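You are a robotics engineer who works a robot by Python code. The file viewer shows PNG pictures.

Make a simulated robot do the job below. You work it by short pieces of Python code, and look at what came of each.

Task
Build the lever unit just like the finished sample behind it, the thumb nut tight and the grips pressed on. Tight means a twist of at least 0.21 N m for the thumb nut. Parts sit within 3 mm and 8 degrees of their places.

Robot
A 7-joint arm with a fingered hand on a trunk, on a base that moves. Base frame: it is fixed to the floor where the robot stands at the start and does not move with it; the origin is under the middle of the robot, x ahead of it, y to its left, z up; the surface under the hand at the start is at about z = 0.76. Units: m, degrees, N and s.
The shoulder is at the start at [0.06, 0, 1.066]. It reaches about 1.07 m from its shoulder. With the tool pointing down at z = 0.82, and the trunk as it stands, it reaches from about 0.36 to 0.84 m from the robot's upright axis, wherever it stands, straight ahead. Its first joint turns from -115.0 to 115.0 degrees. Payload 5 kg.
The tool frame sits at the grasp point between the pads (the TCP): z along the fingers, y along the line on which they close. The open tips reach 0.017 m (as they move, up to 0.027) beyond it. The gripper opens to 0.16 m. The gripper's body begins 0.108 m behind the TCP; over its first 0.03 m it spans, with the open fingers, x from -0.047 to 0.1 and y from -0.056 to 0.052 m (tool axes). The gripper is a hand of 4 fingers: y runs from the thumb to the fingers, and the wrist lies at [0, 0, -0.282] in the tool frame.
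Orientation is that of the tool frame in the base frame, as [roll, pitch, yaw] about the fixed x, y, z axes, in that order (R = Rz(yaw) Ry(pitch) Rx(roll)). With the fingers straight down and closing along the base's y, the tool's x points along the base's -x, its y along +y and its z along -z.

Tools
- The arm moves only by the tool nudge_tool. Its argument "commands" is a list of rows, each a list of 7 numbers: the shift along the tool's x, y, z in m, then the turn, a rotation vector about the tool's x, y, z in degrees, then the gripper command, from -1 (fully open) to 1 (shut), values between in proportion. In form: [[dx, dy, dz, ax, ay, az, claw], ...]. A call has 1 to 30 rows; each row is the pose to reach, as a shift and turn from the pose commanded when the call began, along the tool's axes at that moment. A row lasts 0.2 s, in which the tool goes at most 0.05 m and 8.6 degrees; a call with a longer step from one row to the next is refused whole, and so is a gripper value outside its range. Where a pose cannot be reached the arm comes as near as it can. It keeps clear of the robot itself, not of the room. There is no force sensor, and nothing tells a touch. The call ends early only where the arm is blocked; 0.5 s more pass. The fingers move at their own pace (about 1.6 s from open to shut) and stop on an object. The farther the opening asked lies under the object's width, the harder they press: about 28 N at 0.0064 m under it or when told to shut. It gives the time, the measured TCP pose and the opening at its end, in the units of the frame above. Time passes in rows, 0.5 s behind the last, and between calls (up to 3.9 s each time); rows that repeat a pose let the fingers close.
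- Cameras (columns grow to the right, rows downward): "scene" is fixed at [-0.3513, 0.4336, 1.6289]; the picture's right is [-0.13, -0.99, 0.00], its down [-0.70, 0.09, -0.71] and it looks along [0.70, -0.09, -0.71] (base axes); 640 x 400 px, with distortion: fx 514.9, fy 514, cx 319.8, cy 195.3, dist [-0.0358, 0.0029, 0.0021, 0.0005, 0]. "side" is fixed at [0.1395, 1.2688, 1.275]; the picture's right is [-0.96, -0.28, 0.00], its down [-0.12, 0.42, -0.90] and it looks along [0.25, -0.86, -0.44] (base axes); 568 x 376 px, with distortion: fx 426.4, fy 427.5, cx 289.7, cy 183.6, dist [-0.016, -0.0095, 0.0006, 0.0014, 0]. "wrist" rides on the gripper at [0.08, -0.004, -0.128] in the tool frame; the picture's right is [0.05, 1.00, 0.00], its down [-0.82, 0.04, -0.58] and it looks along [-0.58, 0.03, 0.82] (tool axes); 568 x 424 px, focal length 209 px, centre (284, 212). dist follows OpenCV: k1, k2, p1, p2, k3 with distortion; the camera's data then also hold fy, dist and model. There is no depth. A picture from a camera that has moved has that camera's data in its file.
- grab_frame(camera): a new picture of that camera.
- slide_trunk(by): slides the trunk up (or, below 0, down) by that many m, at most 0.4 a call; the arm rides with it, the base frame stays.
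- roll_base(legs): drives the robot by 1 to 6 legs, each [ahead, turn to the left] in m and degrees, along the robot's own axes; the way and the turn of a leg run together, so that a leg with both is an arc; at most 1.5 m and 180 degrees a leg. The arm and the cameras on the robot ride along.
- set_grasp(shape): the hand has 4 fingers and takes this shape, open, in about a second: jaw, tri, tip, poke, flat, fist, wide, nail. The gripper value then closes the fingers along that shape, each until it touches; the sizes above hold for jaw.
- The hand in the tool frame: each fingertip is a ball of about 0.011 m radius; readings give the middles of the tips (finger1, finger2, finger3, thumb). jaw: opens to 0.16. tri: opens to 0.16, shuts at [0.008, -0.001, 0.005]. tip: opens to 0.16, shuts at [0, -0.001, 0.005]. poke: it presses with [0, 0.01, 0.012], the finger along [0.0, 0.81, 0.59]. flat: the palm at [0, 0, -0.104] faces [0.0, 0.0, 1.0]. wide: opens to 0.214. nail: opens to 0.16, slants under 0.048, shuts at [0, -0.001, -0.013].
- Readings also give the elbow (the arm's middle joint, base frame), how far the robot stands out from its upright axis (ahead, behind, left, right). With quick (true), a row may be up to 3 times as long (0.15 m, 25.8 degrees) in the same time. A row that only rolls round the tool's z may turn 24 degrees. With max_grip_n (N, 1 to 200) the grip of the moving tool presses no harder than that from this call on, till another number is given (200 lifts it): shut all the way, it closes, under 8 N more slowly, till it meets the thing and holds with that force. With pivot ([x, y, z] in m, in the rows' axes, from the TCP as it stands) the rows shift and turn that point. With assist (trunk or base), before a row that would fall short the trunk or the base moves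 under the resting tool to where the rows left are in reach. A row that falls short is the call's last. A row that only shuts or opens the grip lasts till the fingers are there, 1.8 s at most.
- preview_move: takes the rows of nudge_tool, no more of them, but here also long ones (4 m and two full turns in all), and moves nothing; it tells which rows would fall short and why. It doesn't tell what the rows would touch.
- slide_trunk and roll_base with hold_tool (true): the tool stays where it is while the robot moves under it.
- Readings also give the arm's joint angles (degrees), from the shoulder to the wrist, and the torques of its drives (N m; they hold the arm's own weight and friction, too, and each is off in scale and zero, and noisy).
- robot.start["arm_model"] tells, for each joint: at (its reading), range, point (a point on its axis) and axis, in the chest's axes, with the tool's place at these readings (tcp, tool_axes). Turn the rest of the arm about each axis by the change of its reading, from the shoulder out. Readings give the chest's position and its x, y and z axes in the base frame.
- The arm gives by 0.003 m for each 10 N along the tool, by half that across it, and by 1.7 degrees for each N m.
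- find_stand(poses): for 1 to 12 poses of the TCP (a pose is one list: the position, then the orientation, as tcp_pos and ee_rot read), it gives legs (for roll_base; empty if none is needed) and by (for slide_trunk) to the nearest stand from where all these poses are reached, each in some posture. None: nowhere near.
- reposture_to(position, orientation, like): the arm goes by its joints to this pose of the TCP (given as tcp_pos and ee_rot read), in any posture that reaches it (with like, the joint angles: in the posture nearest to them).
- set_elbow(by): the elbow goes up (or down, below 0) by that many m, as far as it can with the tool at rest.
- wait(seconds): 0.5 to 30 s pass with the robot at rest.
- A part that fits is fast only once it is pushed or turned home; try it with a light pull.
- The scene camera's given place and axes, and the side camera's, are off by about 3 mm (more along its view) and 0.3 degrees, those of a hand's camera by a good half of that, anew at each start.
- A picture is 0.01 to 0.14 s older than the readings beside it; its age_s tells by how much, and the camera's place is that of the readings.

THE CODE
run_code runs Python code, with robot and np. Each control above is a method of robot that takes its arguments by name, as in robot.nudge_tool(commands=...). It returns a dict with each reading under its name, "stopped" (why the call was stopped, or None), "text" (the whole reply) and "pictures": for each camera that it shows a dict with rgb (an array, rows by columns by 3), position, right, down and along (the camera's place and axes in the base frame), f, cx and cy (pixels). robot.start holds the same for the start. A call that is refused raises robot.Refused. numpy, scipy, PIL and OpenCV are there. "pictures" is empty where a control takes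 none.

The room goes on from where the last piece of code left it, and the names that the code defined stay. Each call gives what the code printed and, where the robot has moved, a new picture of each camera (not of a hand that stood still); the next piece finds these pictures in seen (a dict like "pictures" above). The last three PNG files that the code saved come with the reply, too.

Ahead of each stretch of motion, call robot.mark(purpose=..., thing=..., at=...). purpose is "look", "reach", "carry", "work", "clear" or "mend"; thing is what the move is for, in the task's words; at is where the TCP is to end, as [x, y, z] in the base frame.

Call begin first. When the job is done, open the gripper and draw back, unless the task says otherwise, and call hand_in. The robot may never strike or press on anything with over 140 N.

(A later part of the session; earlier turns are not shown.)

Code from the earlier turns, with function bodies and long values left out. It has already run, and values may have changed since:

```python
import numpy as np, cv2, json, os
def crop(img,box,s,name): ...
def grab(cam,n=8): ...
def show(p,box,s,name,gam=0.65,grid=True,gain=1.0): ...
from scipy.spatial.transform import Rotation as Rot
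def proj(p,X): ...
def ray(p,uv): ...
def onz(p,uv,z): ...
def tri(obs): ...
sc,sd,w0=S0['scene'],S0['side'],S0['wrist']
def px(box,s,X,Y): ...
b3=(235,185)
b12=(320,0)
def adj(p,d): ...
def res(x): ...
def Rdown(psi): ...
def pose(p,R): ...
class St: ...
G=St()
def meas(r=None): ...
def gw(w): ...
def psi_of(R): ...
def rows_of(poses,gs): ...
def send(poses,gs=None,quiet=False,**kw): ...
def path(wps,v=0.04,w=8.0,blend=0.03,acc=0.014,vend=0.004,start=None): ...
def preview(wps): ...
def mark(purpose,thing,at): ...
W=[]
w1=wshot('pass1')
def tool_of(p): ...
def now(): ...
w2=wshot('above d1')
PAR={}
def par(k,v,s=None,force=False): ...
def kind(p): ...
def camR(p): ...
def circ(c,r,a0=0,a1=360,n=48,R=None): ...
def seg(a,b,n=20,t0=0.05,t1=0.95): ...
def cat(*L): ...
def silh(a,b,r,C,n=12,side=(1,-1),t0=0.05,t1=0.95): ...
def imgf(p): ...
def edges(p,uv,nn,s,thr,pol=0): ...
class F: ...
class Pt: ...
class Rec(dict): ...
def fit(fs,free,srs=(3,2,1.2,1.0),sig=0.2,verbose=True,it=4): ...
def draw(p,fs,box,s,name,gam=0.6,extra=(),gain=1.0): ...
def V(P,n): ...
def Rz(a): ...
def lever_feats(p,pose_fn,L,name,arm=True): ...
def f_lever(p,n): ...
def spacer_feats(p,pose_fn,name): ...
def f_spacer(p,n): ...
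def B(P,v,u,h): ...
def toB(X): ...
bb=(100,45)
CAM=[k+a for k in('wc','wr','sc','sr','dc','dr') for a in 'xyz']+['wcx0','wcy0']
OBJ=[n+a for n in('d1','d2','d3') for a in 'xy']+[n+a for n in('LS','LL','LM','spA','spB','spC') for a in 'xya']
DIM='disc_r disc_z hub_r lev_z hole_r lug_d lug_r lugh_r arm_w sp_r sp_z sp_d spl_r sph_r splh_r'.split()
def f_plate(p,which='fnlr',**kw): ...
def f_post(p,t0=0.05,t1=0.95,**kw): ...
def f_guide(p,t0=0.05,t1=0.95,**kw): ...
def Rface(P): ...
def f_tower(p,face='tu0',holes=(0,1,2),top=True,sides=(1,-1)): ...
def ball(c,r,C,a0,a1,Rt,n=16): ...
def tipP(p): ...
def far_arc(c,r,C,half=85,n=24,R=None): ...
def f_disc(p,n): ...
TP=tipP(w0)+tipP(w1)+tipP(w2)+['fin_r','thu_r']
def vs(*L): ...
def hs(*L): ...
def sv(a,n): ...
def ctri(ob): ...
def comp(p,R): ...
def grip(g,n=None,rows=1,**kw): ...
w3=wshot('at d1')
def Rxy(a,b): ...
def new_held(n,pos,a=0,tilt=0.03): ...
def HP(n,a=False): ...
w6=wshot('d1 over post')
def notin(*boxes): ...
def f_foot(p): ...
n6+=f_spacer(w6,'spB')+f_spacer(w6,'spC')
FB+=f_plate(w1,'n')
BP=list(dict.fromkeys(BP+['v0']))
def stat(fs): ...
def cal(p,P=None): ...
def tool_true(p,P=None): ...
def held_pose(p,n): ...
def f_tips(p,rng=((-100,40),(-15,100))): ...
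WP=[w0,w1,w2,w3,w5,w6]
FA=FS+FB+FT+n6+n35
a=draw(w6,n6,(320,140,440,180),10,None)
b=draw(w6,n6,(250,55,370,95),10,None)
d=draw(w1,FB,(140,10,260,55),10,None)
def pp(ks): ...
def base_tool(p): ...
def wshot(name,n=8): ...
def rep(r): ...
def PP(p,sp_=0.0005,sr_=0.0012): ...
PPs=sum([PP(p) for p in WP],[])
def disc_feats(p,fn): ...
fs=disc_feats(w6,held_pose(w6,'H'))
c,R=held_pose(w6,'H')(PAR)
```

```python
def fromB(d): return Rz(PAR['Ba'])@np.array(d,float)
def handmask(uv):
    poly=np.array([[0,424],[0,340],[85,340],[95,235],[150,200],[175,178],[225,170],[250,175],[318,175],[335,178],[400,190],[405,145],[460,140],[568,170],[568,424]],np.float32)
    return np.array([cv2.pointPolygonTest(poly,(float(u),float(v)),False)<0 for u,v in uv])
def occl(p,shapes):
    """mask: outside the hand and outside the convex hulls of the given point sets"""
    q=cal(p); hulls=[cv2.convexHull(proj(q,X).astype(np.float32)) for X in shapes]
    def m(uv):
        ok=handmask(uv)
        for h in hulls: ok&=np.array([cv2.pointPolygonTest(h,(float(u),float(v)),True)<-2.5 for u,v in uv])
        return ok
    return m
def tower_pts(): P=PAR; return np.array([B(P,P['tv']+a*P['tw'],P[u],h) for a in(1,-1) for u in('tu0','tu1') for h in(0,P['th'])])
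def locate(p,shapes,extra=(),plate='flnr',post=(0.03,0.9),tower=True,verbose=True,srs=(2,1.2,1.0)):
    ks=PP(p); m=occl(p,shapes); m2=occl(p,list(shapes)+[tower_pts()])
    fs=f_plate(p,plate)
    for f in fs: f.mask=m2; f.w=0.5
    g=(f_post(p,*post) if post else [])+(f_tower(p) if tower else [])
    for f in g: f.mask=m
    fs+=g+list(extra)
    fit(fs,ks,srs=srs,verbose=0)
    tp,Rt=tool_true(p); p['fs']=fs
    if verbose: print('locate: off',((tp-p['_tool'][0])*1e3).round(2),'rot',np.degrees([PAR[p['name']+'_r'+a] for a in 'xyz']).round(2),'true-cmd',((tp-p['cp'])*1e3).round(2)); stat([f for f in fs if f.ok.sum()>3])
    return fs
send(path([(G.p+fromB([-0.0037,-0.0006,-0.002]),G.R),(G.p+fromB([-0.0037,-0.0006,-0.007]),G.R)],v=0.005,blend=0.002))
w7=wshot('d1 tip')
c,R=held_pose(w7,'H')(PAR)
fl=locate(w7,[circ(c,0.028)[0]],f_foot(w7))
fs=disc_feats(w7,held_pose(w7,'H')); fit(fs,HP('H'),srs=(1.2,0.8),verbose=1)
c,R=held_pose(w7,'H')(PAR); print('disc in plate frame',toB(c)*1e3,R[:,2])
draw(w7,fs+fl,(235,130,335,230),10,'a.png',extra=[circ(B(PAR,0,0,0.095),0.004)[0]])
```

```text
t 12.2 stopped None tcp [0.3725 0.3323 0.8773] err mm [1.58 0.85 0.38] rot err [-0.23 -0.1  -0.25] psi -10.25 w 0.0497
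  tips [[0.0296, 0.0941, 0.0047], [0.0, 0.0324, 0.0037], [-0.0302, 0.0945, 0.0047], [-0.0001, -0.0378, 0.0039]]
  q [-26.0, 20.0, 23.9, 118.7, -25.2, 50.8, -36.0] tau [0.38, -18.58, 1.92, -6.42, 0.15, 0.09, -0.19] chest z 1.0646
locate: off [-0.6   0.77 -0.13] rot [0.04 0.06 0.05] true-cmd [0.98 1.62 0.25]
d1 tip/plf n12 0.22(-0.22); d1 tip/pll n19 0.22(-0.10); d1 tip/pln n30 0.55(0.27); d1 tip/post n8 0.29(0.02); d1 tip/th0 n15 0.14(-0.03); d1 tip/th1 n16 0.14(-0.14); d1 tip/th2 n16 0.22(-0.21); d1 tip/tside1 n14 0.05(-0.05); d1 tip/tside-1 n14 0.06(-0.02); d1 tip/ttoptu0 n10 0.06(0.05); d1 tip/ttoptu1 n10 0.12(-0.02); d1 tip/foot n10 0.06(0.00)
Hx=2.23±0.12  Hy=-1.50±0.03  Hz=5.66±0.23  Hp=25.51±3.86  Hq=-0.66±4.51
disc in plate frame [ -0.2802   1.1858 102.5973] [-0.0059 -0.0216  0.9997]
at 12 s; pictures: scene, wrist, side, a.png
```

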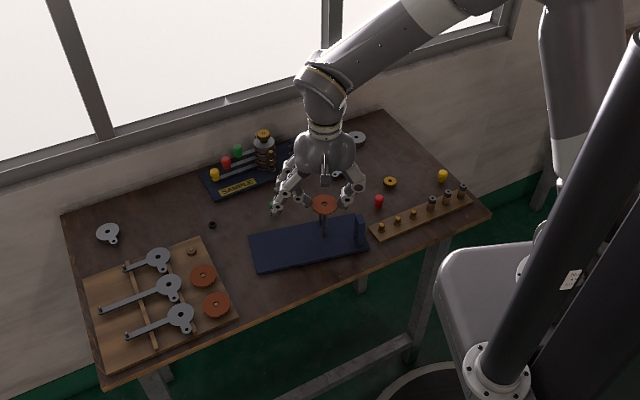

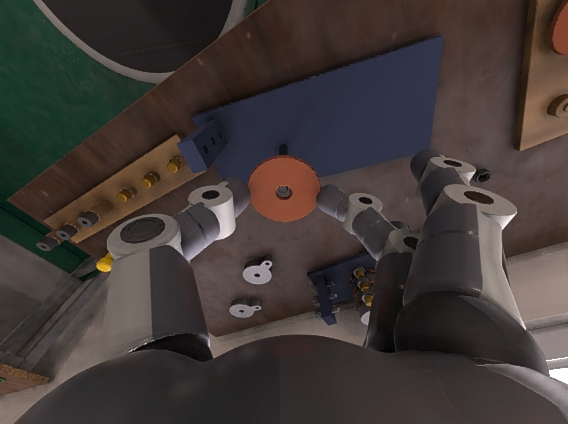

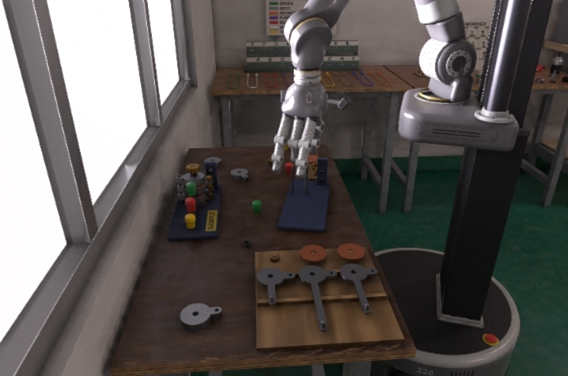

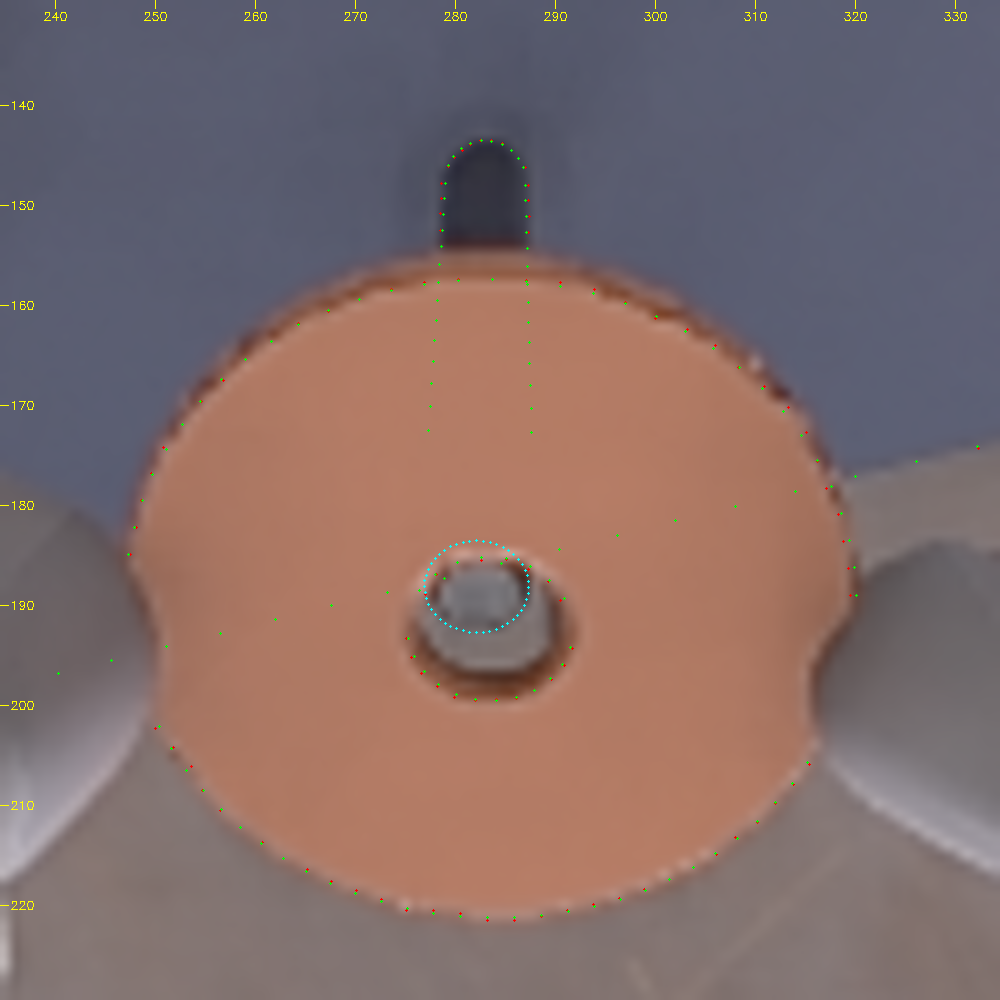

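```python
d=fromB([0.0002,-0.0014,0])
send(path([(G.p+d+[0,0,-0.002],G.R),(G.p+d+[0,0,-0.019],G.R)],v=0.005,blend=0.001))
def chk_disc(name,box=(235,130,335,230)):
    w=wshot(name); c,R=held_pose(w,'H')(PAR)
    fl=locate(w,[circ(c,0.028)[0]],post=None)
    fs=disc_feats(w,held_pose(w,'H'))[:2]; fit(fs,HP('H'),srs=(2,1.2,0.8),verbose=1)
    c,R=held_pose(w,'H')(PAR); print('disc in plate frame',toB(c)*1e3,R[:,2])
    draw(w,fs+fl,box,10,'a.png',extra=[circ(B(PAR,0,0,0.095),0.004)[0]]); return w,toB(c)
w8,c=chk_disc('d1 on')
```

```text
t 13.2 stopped None tcp [0.3717 0.3302 0.8582] err mm [0.34 0.11 0.37] rot err [-0.1  -0.14 -0.23] psi -10.23 w 0.0494
  tips [[0.0296, 0.0941, 0.0047], [-0.0004, 0.0339, 0.0049], [-0.0302, 0.0945, 0.0047], [-0.0001, -0.0378, 0.0039]]
  q [-26.4, 21.8, 23.3, 119.6, -25.6, 47.8, -34.2] tau [0.04, -19.71, 1.96, -4.93, 0.11, 0.1, -0.11] chest z 1.0646
locate: off [ 0.07  0.09 -0.14] rot [ 0.02  0.01 -0.01] true-cmd [0.41 0.21 0.22]
d1 on/plf n9 0.51(-0.51); d1 on/pll n17 0.14(-0.01); d1 on/pln n29 0.54(0.43); d1 on/th0 n16 0.14(-0.13); d1 on/th1 n16 0.07(-0.07); d1 on/th2 n16 0.09(-0.05); d1 on/tside1 n12 0.09(0.01); d1 on/tside-1 n14 0.12(0.07); d1 on/ttoptu0 n9 0.05(0.04); d1 on/ttoptu1 n8 0.20(0.08)
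Hx=2.12±0.11  Hy=-1.31±0.04  Hz=6.01±0.22  Hp=21.61±3.93  Hq=-9.16±4.51
disc in plate frame [-0.68   -1.378  83.2168] [-0.0151 -0.0181  0.9997]
at 13 s; pictures: scene, wrist, side, a.png
```

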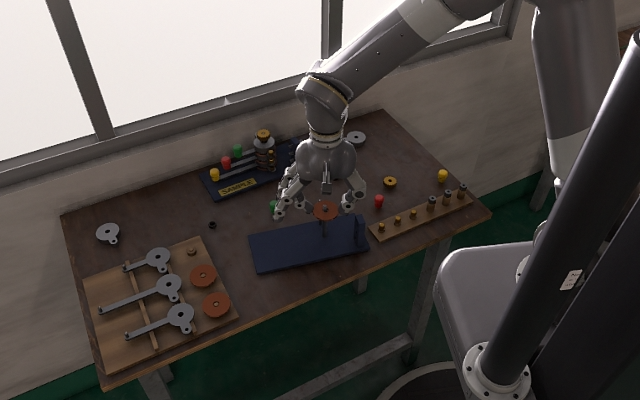

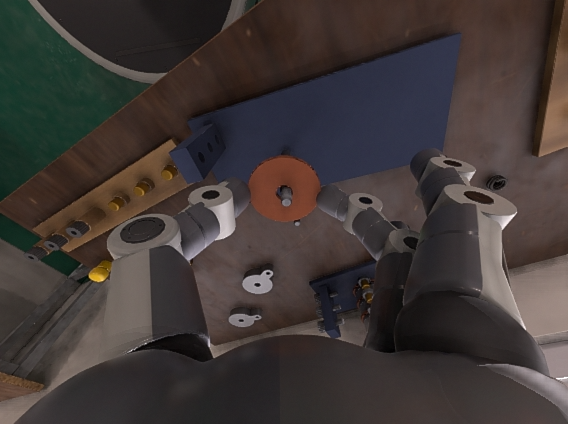

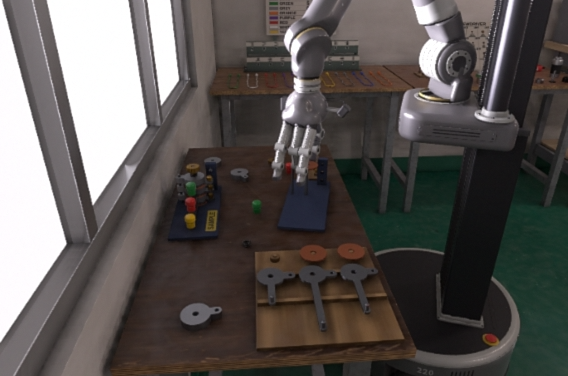

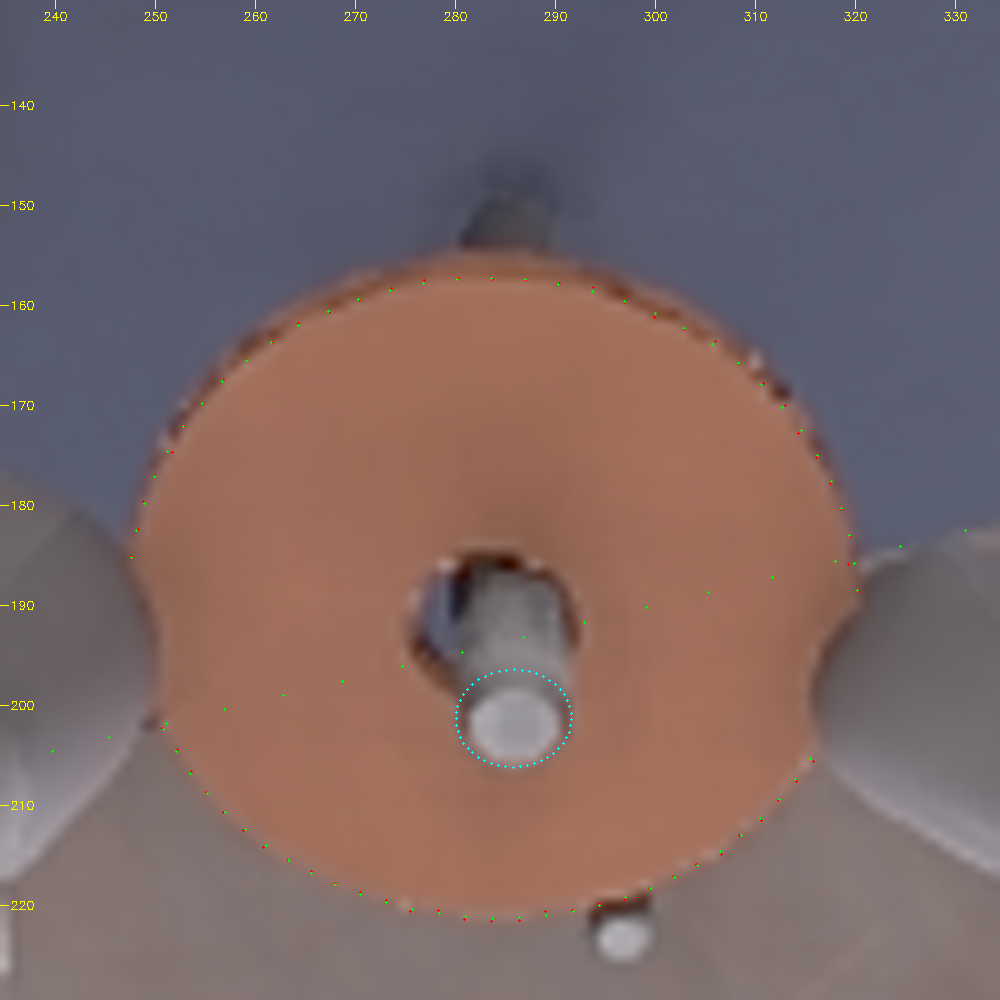

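```python
def turn_about(c,ang,dz=0,shift=(0,0,0),w=8.0,p0=None,R0=None):
    p0=G.p if p0 is None else p0; R0=G.R if R0 is None else R0
    n=int(np.ceil(abs(ang)/w))+1; s=np.arange(1,n+1)/n; s=0.5*s+0.5*(3*s*s-2*s**3)
    while np.abs(np.diff(np.r_[0,s])).max()*abs(ang)>w+0.4:
        n+=1; s=np.arange(1,n+1)/n; s=0.5*s+0.5*(3*s*s-2*s**3)
    return [(c+Rz(np.radians(ang*t))@(p0-c)+np.array(shift)*t+[0,0,dz*t],Rz(np.radians(ang*t))@R0) for t in s]
cc=G.p+G.R@V(PAR,'H')
send(turn_about(cc,28,dz=-0.002,shift=fromB([0.0005,0.001,0])))
w9,c=chk_disc('d1 turned')
```

```text
t 14.6 stopped None tcp [0.3723 0.3333 0.8558] err mm [ 1.3   1.15 -0.05] rot err [-0.11 -0.13 -0.16] psi 17.84 w 0.0494
  tips [[0.0296, 0.0941, 0.0047], [-0.0004, 0.0339, 0.0049], [-0.0302, 0.0945, 0.0047], [-0.0001, -0.0378, 0.0039]]
  q [-21.8, 23.1, 28.9, 119.5, -29.5, 48.0, -58.9] tau [0.47, -17.88, 2.6, -4.97, 0.1, 0.09, -0.12] chest z 1.0646
locate: off [-0.83 -1.37 -0.27] rot [ 0.03 -0.01  0.06] true-cmd [ 0.47 -0.23 -0.32]
d1 turned/pln n30 0.61(0.61); d1 turned/plr n13 0.27(-0.27); d1 turned/th0 n16 0.14(-0.05); d1 turned/th1 n16 0.12(-0.04); d1 turned/th2 n16 0.19(0.03); d1 turned/tside1 n14 0.08(-0.08); d1 turned/tside-1 n14 0.13(0.04); d1 turned/ttoptu0 n10 0.06(0.03); d1 turned/ttoptu1 n9 0.27(-0.05)
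Hx=2.06±0.12  Hy=-1.38±0.04  Hz=6.31±0.24  Hp=22.43±4.33  Hq=-27.36±5.04
disc in plate frame [-0.114  -0.8815 80.3695] [-0.0216 -0.0283  0.9994]
at 15 s; pictures: scene, wrist, side, a.png
```

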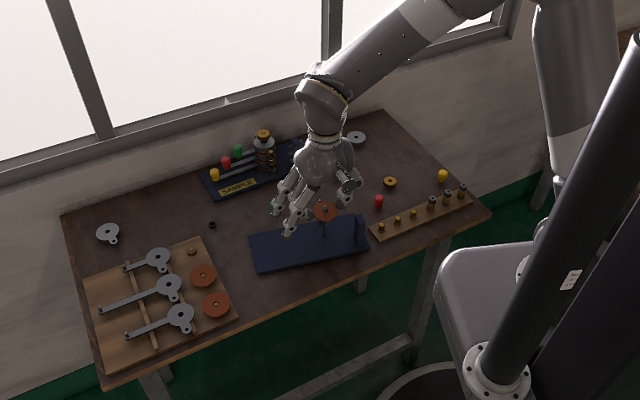

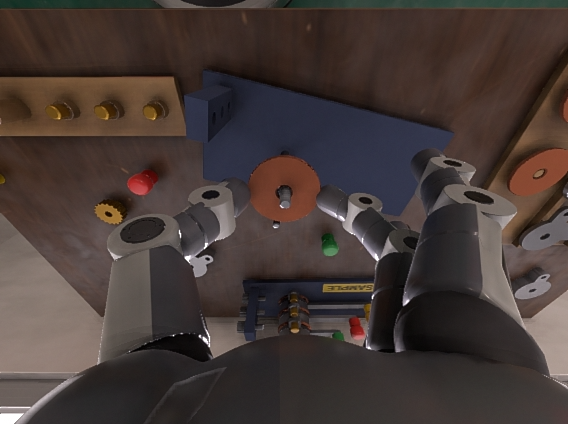

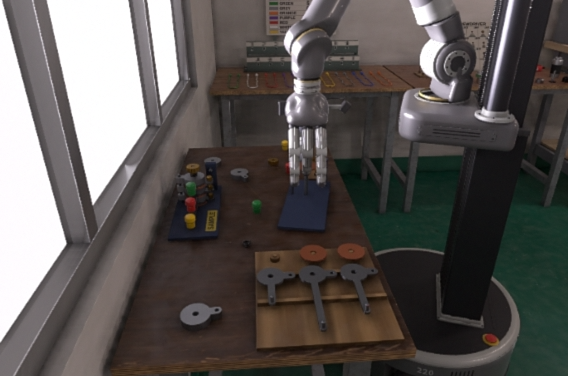

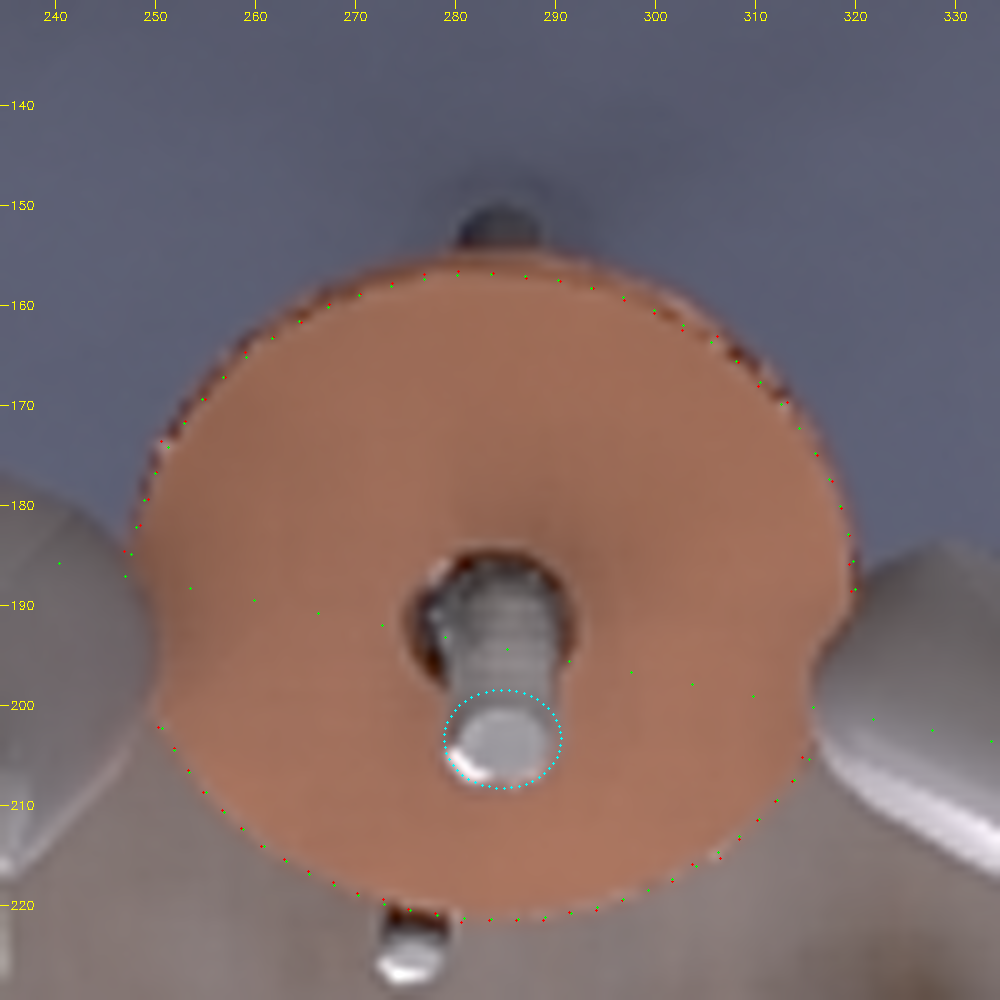

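```python
d=fromB([0.0001,0.0008,0]); zb=PAR['Bz']+0.019
p1=G.p+d; p2=p1.copy(); p2[2]=zb
send(path([(p1+[0,0,-0.002],G.R,0.004),(p1+[0,0,-0.012],G.R,0.005),(p2,G.R,0.014)],v=0.014,blend=0.001))
w10,c=chk_disc('d1 low')
show(w9,(230,270,390,350),8,'b.png')
a=show(grab('side'),(270,130,350,240),6,None); b=show(grab('scene'),(270,170,380,270),6,None)
sv(hs(a,b),'c.png')
```

```text
t 16.2 stopped None tcp [0.3709 0.3334 0.7885] err mm [-0.11  0.47  0.61] rot err [-0.25 -0.25 -0.25] psi 17.75 w 0.0494
  tips [[0.0296, 0.0941, 0.0047], [0.0001, 0.0326, 0.0059], [-0.0302, 0.0945, 0.0047], [-0.0001, -0.0378, 0.0039]]
  q [-26.1, 30.8, 24.4, 120.5, -33.3, 38.4, -50.3] tau [-1.41, -16.36, 3.72, -1.36, 0.8, 0.45, -0.13] chest z 1.0648
locate: off [-0.45 -0.67 -0.62] rot [ 0.02  0.05 -0.06] true-cmd [-0.55 -0.2  -0.  ]
d1 low/pln n10 1.56(1.56); d1 low/th0 n11 0.09(-0.04); d1 low/th1 n16 0.16(0.16); d1 low/th2 n16 0.11(0.06); d1 low/tside1 n14 0.09(-0.07); d1 low/tside-1 n14 0.16(-0.03); d1 low/ttoptu0 n10 0.08(-0.05); d1 low/ttoptu1 n10 0.12(-0.01)
Hx=3.06±0.13  Hy=-1.56±0.05  Hz=4.74±0.25  Hp=23.79±4.92  Hq=-95.28±6.35
disc in plate frame [-1.9872 -0.2404 14.2596] [-0.0869 -0.0475  0.9951]
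at 16 s; pictures: scene, wrist, side, a.png, b.png, c.png
```

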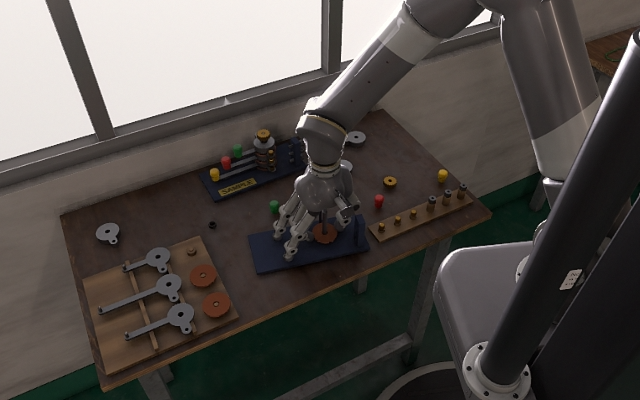

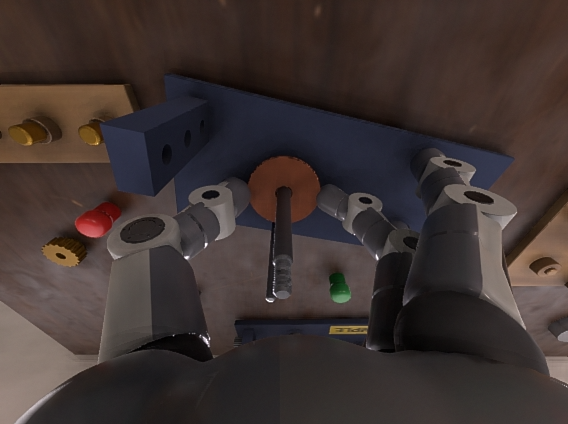

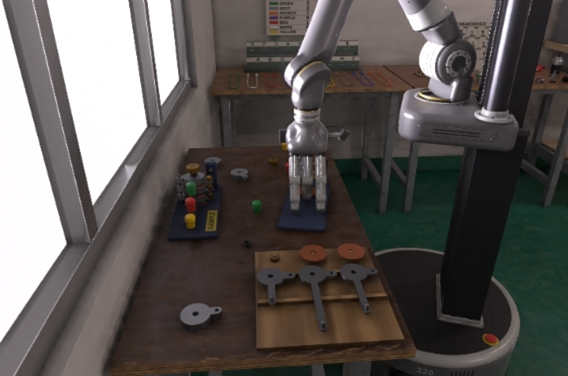

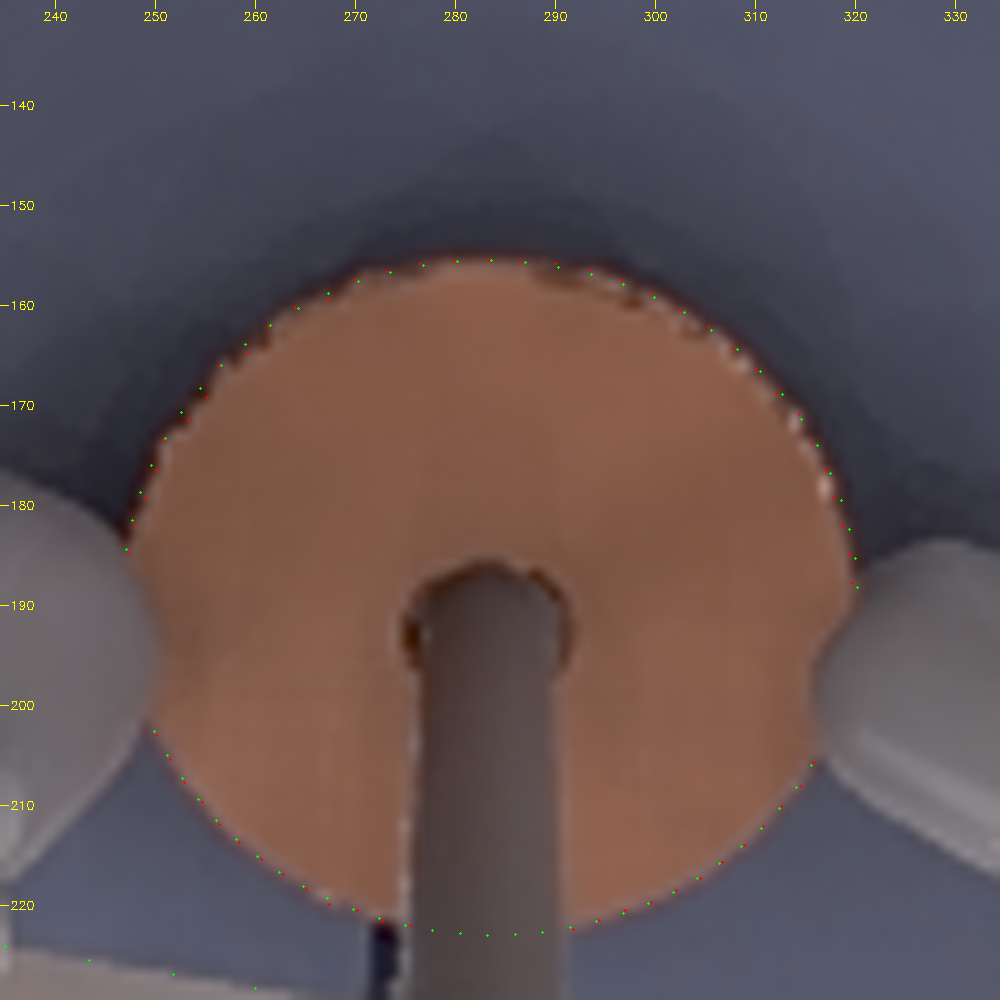

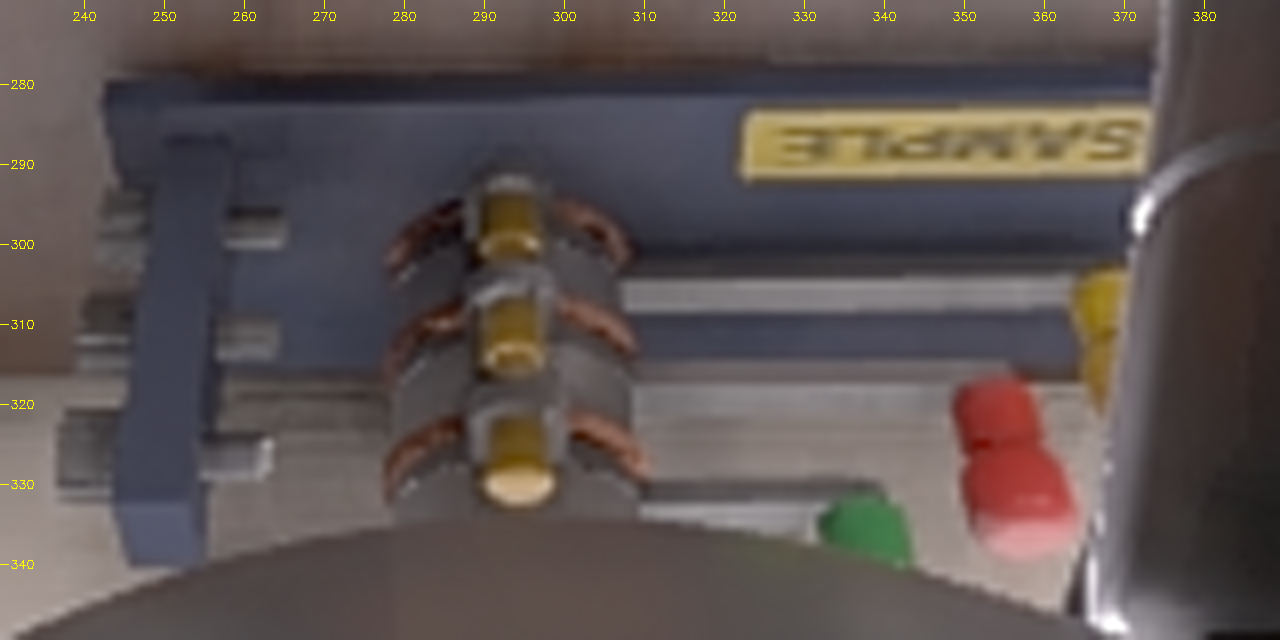

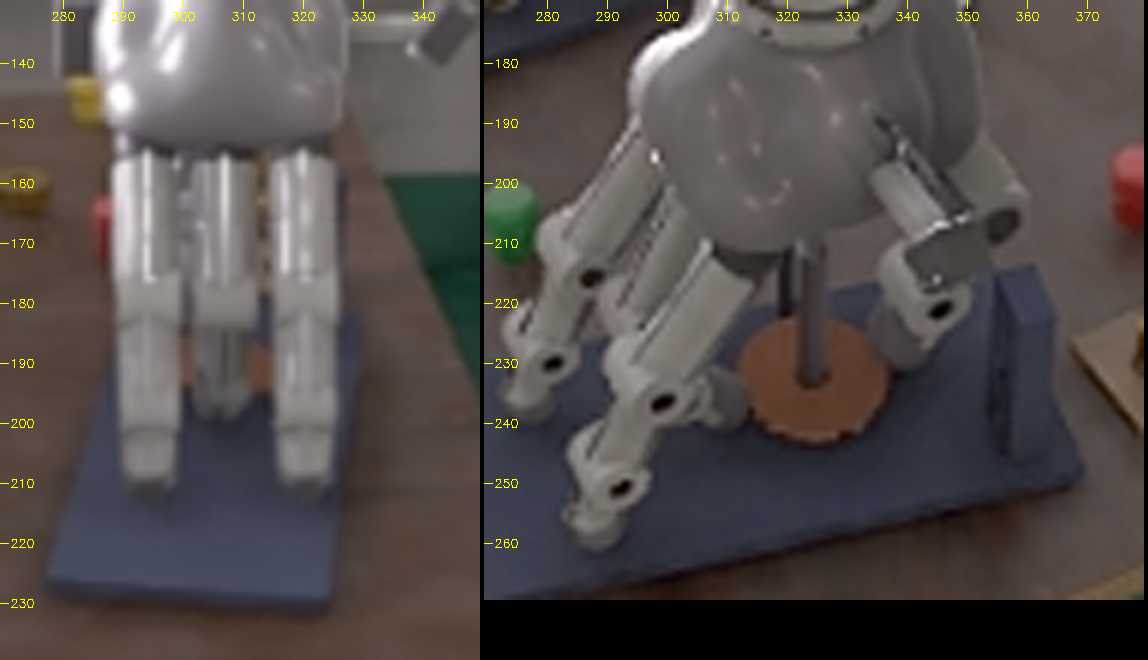

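```python
mark('clear','first friction disc',[PAR['Bx'],PAR['By'],0.90])
grip(gw(0.047),rows=2)
print(robot.grab_frame(camera='wrist').keys())
# rails of the lever tray
q=cal(w2)
Rt21=Rz(PAR['LSa']); o_=np.array([PAR['LSx'],PAR['LSy'],0])
draw(w3,[],(250,0,500,170),5,'a.png',extra=[seg(o_+Rt21@[-0.15,y,0.776],o_+Rt21@[0.03,y,0.776],60)[0] for y in(-0.024,-0.016,0.052,0.060)])
```

```text
t 16.8 stopped None tcp [0.3709 0.3334 0.7885] err mm [-0.12  0.48  0.59] rot err [-0.28 -0.37 -0.25] psi 17.75 w 0.0494
  tips [[0.0296, 0.0941, 0.0047], [0.0001, 0.0326, 0.0059], [-0.0302, 0.0945, 0.0047], [-0.0001, -0.0378, 0.0039]]
  q [-26.2, 30.8, 24.3, 120.5, -33.4, 38.4, -50.1] tau [-1.55, -17.22, 4.07, -0.97, 0.86, 0.52, -0.11] chest z 1.0646
dict_keys(['stopped', 'text', 'taken', 'pictures'])
at 17 s; pictures: scene, wrist, side, a.png
```

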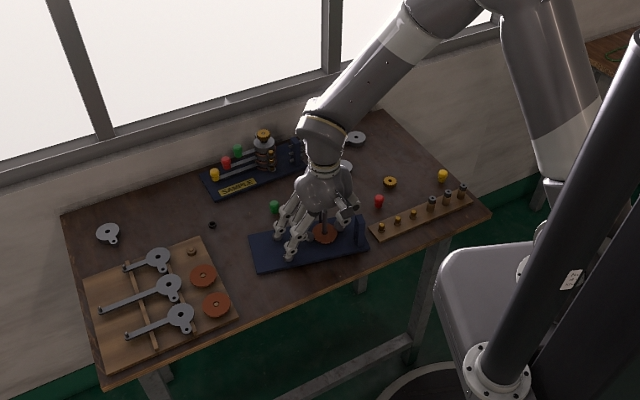

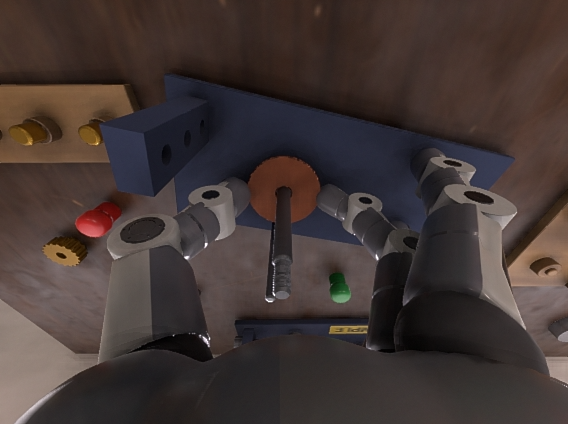

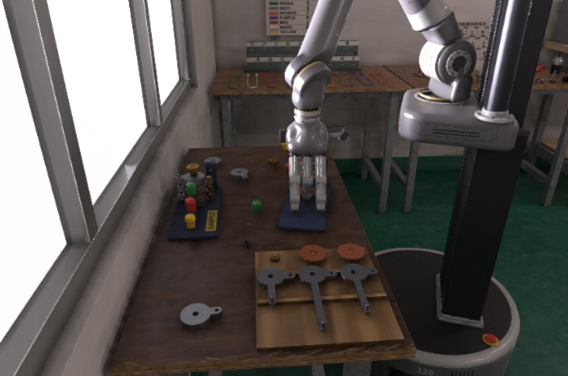

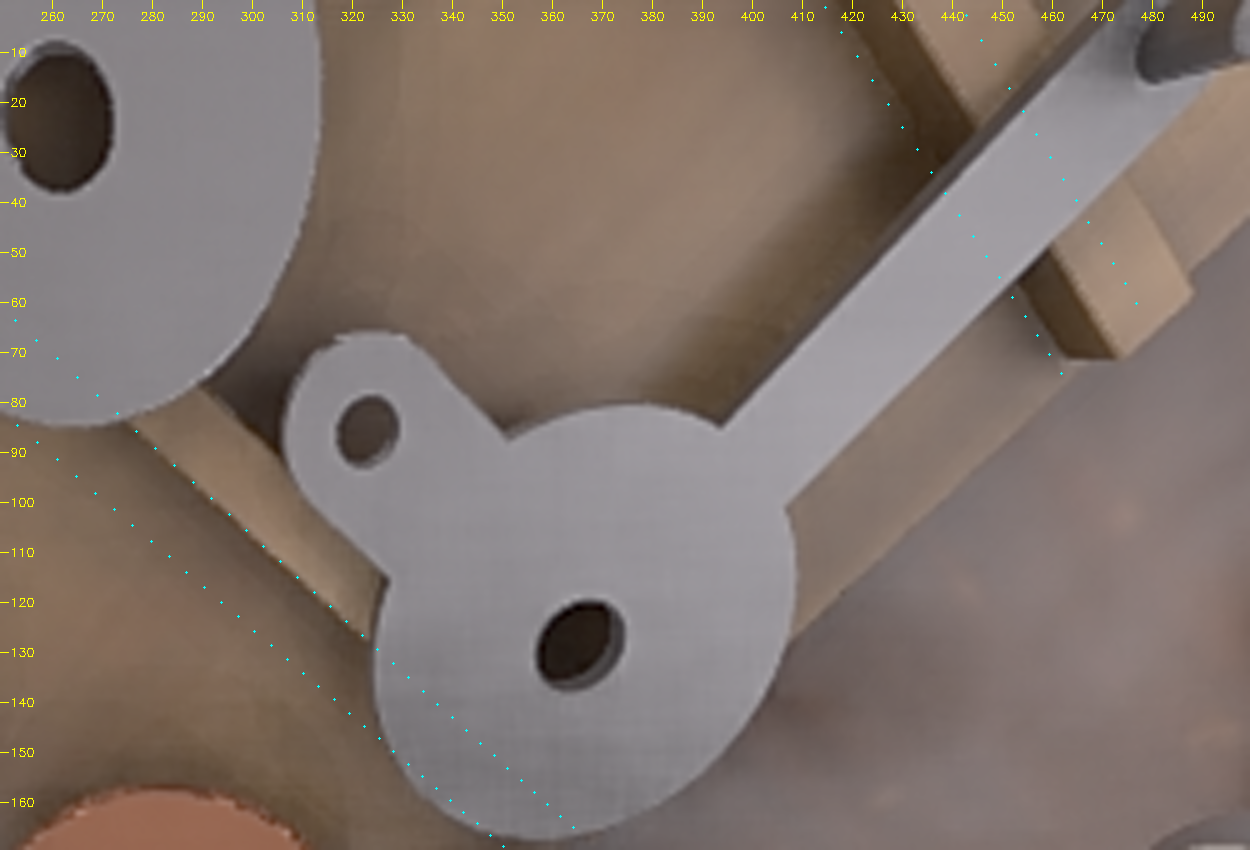

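```python
mark('clear','first friction disc',[PAR['Bx'],PAR['By'],0.89])
grip(gw(0.068))
w11=wshot('d1 released')
def LP(n,v,u,z): return np.array([PAR[n+'x'],PAR[n+'y'],0])+Rz(PAR[n+'a'])@[v,u,0]+[0,0,z]
psiL=np.degrees(PAR['LLa'])+90; RL=Rdown(psiL); tg=LP('LL',0,0.037,0.815)
up=G.p.copy(); up[2]=0.895
preview([(up,G.R),(tg+[0,0,0.06],RL),(tg,RL),(LP('LL',0,0.037,0.785),RL),(B(PAR,0,0.037,0.12),Rdown(98.6)),(B(PAR,0,0.037,0.018),Rdown(98.6))])
show(w11,(130,60,440,320),4,'a.png')
```

```text
t 18.3 stopped None tcp [0.3695 0.3326 0.7884] err mm [-1.49 -0.35  0.56] rot err [ 0.17 -0.04 -0.25] psi 17.75 w 0.071
  tips [[0.0302, 0.1238, -0.0138], [0.0001, 0.0464, 0.0062], [-0.0302, 0.1223, -0.0132], [0.0, -0.048, 0.0037]]
  q [-25.6, 30.8, 24.7, 120.9, -33.0, 38.0, -50.6] tau [0.06, -18.76, 3.41, -3.34, 0.31, -0.23, -0.12] chest z 1.0647
every row is in reach
fingertips at the last pose, as now bent (base frame): [[0.246, 0.319, 0.801], [0.319, 0.36, 0.781], [0.238, 0.379, 0.801], [0.412, 0.374, 0.783]]
at 18 s; pictures: scene, wrist, side, a.png
```

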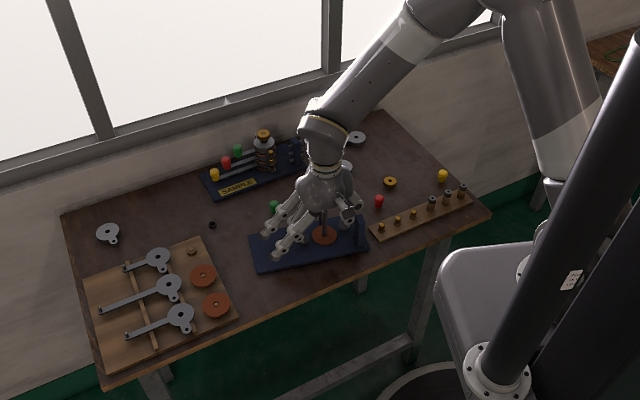

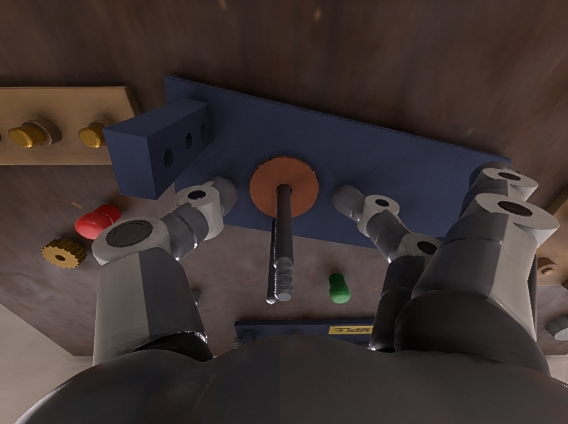

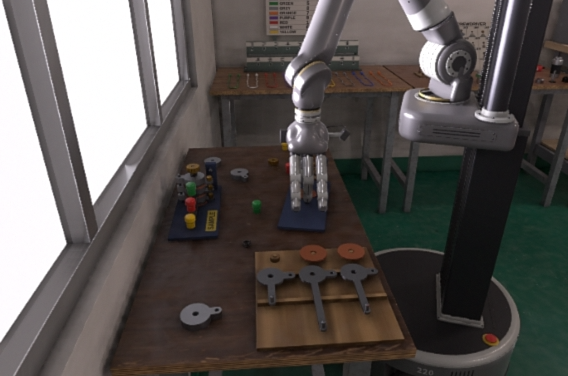

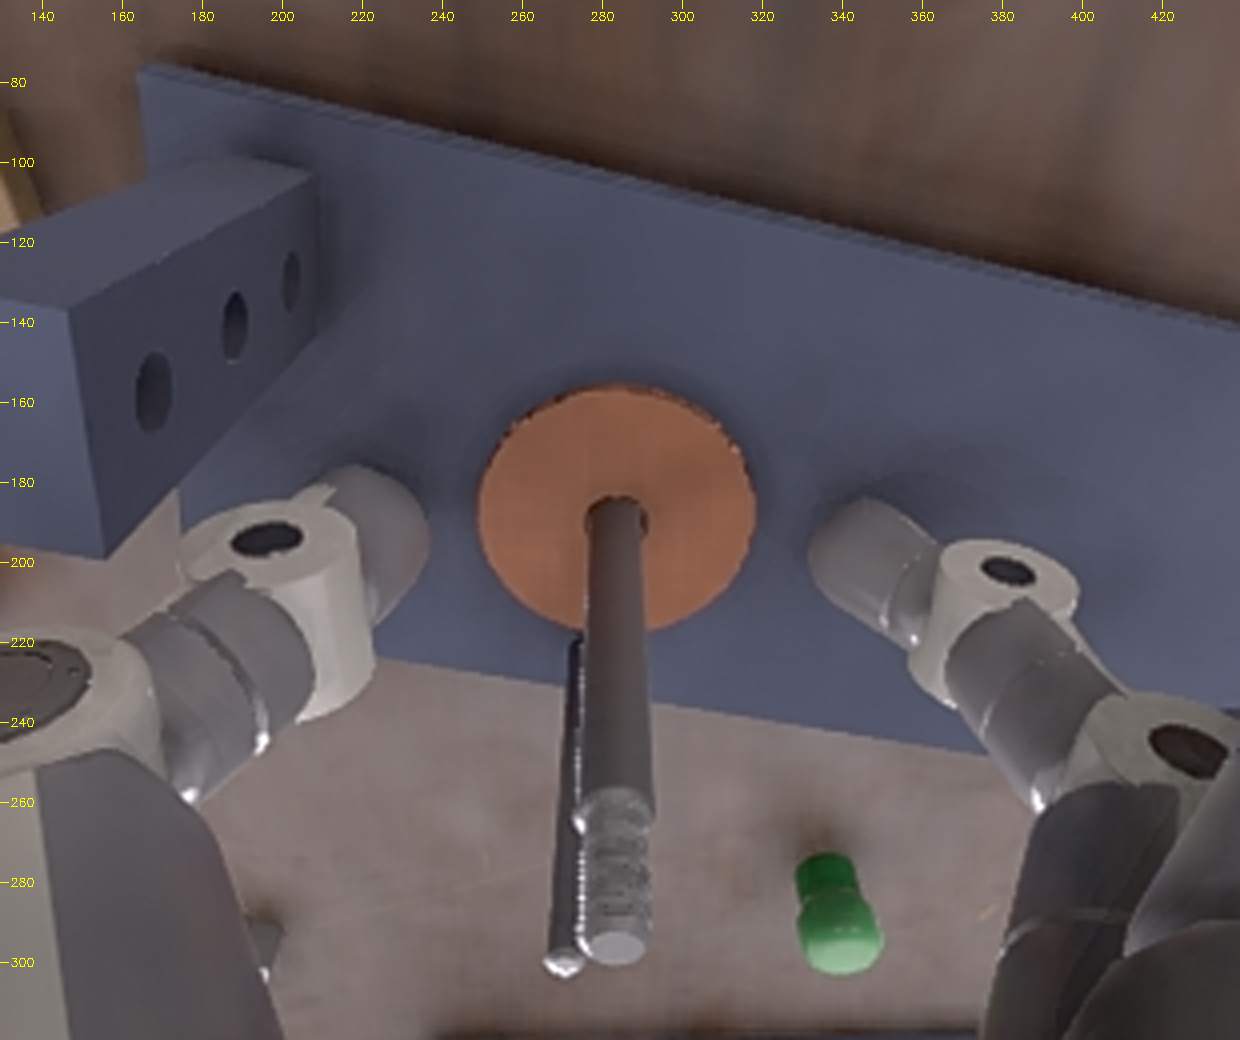

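```python
mark('reach','long lever',LP('LL',0,0.037,0.785))
mid=np.array([0.34,0.45,0.90])
ps=path([(up,G.R,0.03),(tg+[0,0,0.05],RL),(tg,RL,0.015)])
z=np.array([p[2] for p,_ in ps]); i0=int(np.argmax(z>0.88))
gs=[G.g]*i0+list(np.linspace(G.g,gw(0.026),len(ps)-i0-4))+[gw(0.026)]*4
print(len(ps)); send(ps,gs)
w12=wshot('above LL')
fl=f_lever(w12,'LL')+f_lever(w12,'LS')+f_lever(w12,'LM')+f_disc(w12,'d2')+f_disc(w12,'d3')
m=occl(w12,[])
for f in fl: f.mask=m
fit(fl,PP(w12),srs=(2.5,1.5,1),verbose=2)
draw(w12,fl,(100,0,470,280),3,'a.png')
a=show(grab('side'),(250,170,400,320),4,None); b=show(grab('scene'),(90,190,240,340),4,None)
sv(hs(a,b),'c.png')
```

```text
20
t 22.9 stopped None tcp [0.2615 0.6869 0.8159] err mm [-0.05 -1.43  0.9 ] rot err [-0.11  0.24  0.03] psi 111.05 w 0.0263
  tips [[0.0302, 0.1238, -0.0138], [-0.0001, 0.0245, 0.0059], [-0.03, 0.1246, -0.0148], [-0.0002, -0.026, 0.0044]]
  q [-55.9, 62.9, 37.5, 59.2, -58.5, 80.7, -134.0] tau [0.59, -32.2, 7.0, -6.08, 0.28, 0.04, -0.04] chest z 1.0646
above LL_dx=0.09±0.03  above LL_dy=-1.12±0.03  above LL_dz=-0.25±0.05  above LL_rx=2.50±0.74  above LL_ry=-0.99±0.61  above LL_rz=0.80±0.21
above LL/LLhub n44 0.11(-0.05); above LL/LLhole n16 0.12(0.12); above LL/LLlugh n12 0.10(0.10); above LL/LLlug n12 0.09(0.02); above LL/LLarm_ n0 0.00(0.00); above LL/LShub n44 0.09(0.02); above LL/LShole n16 0.10(0.02); above LL/LSlugh n12 0.07(0.07); above LL/LSlug n12 0.08(0.03); above LL/LSarm_ n6 0.10(-0.06); above LL/LMhub n41 0.14(-0.13); above LL/LMhole n16 0.15(0.11); above LL/LMlugh n4 0.08(0.03); above LL/LMlug n5 0.24(0.24); above LL/LMarm_ n3 0.18(-0.18); above LL/d2 n7 0.16(-0.16); above LL/d3 n14 0.27(-0.21)
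at 23 s; pictures: scene, wrist, side, a.png, c.png
```

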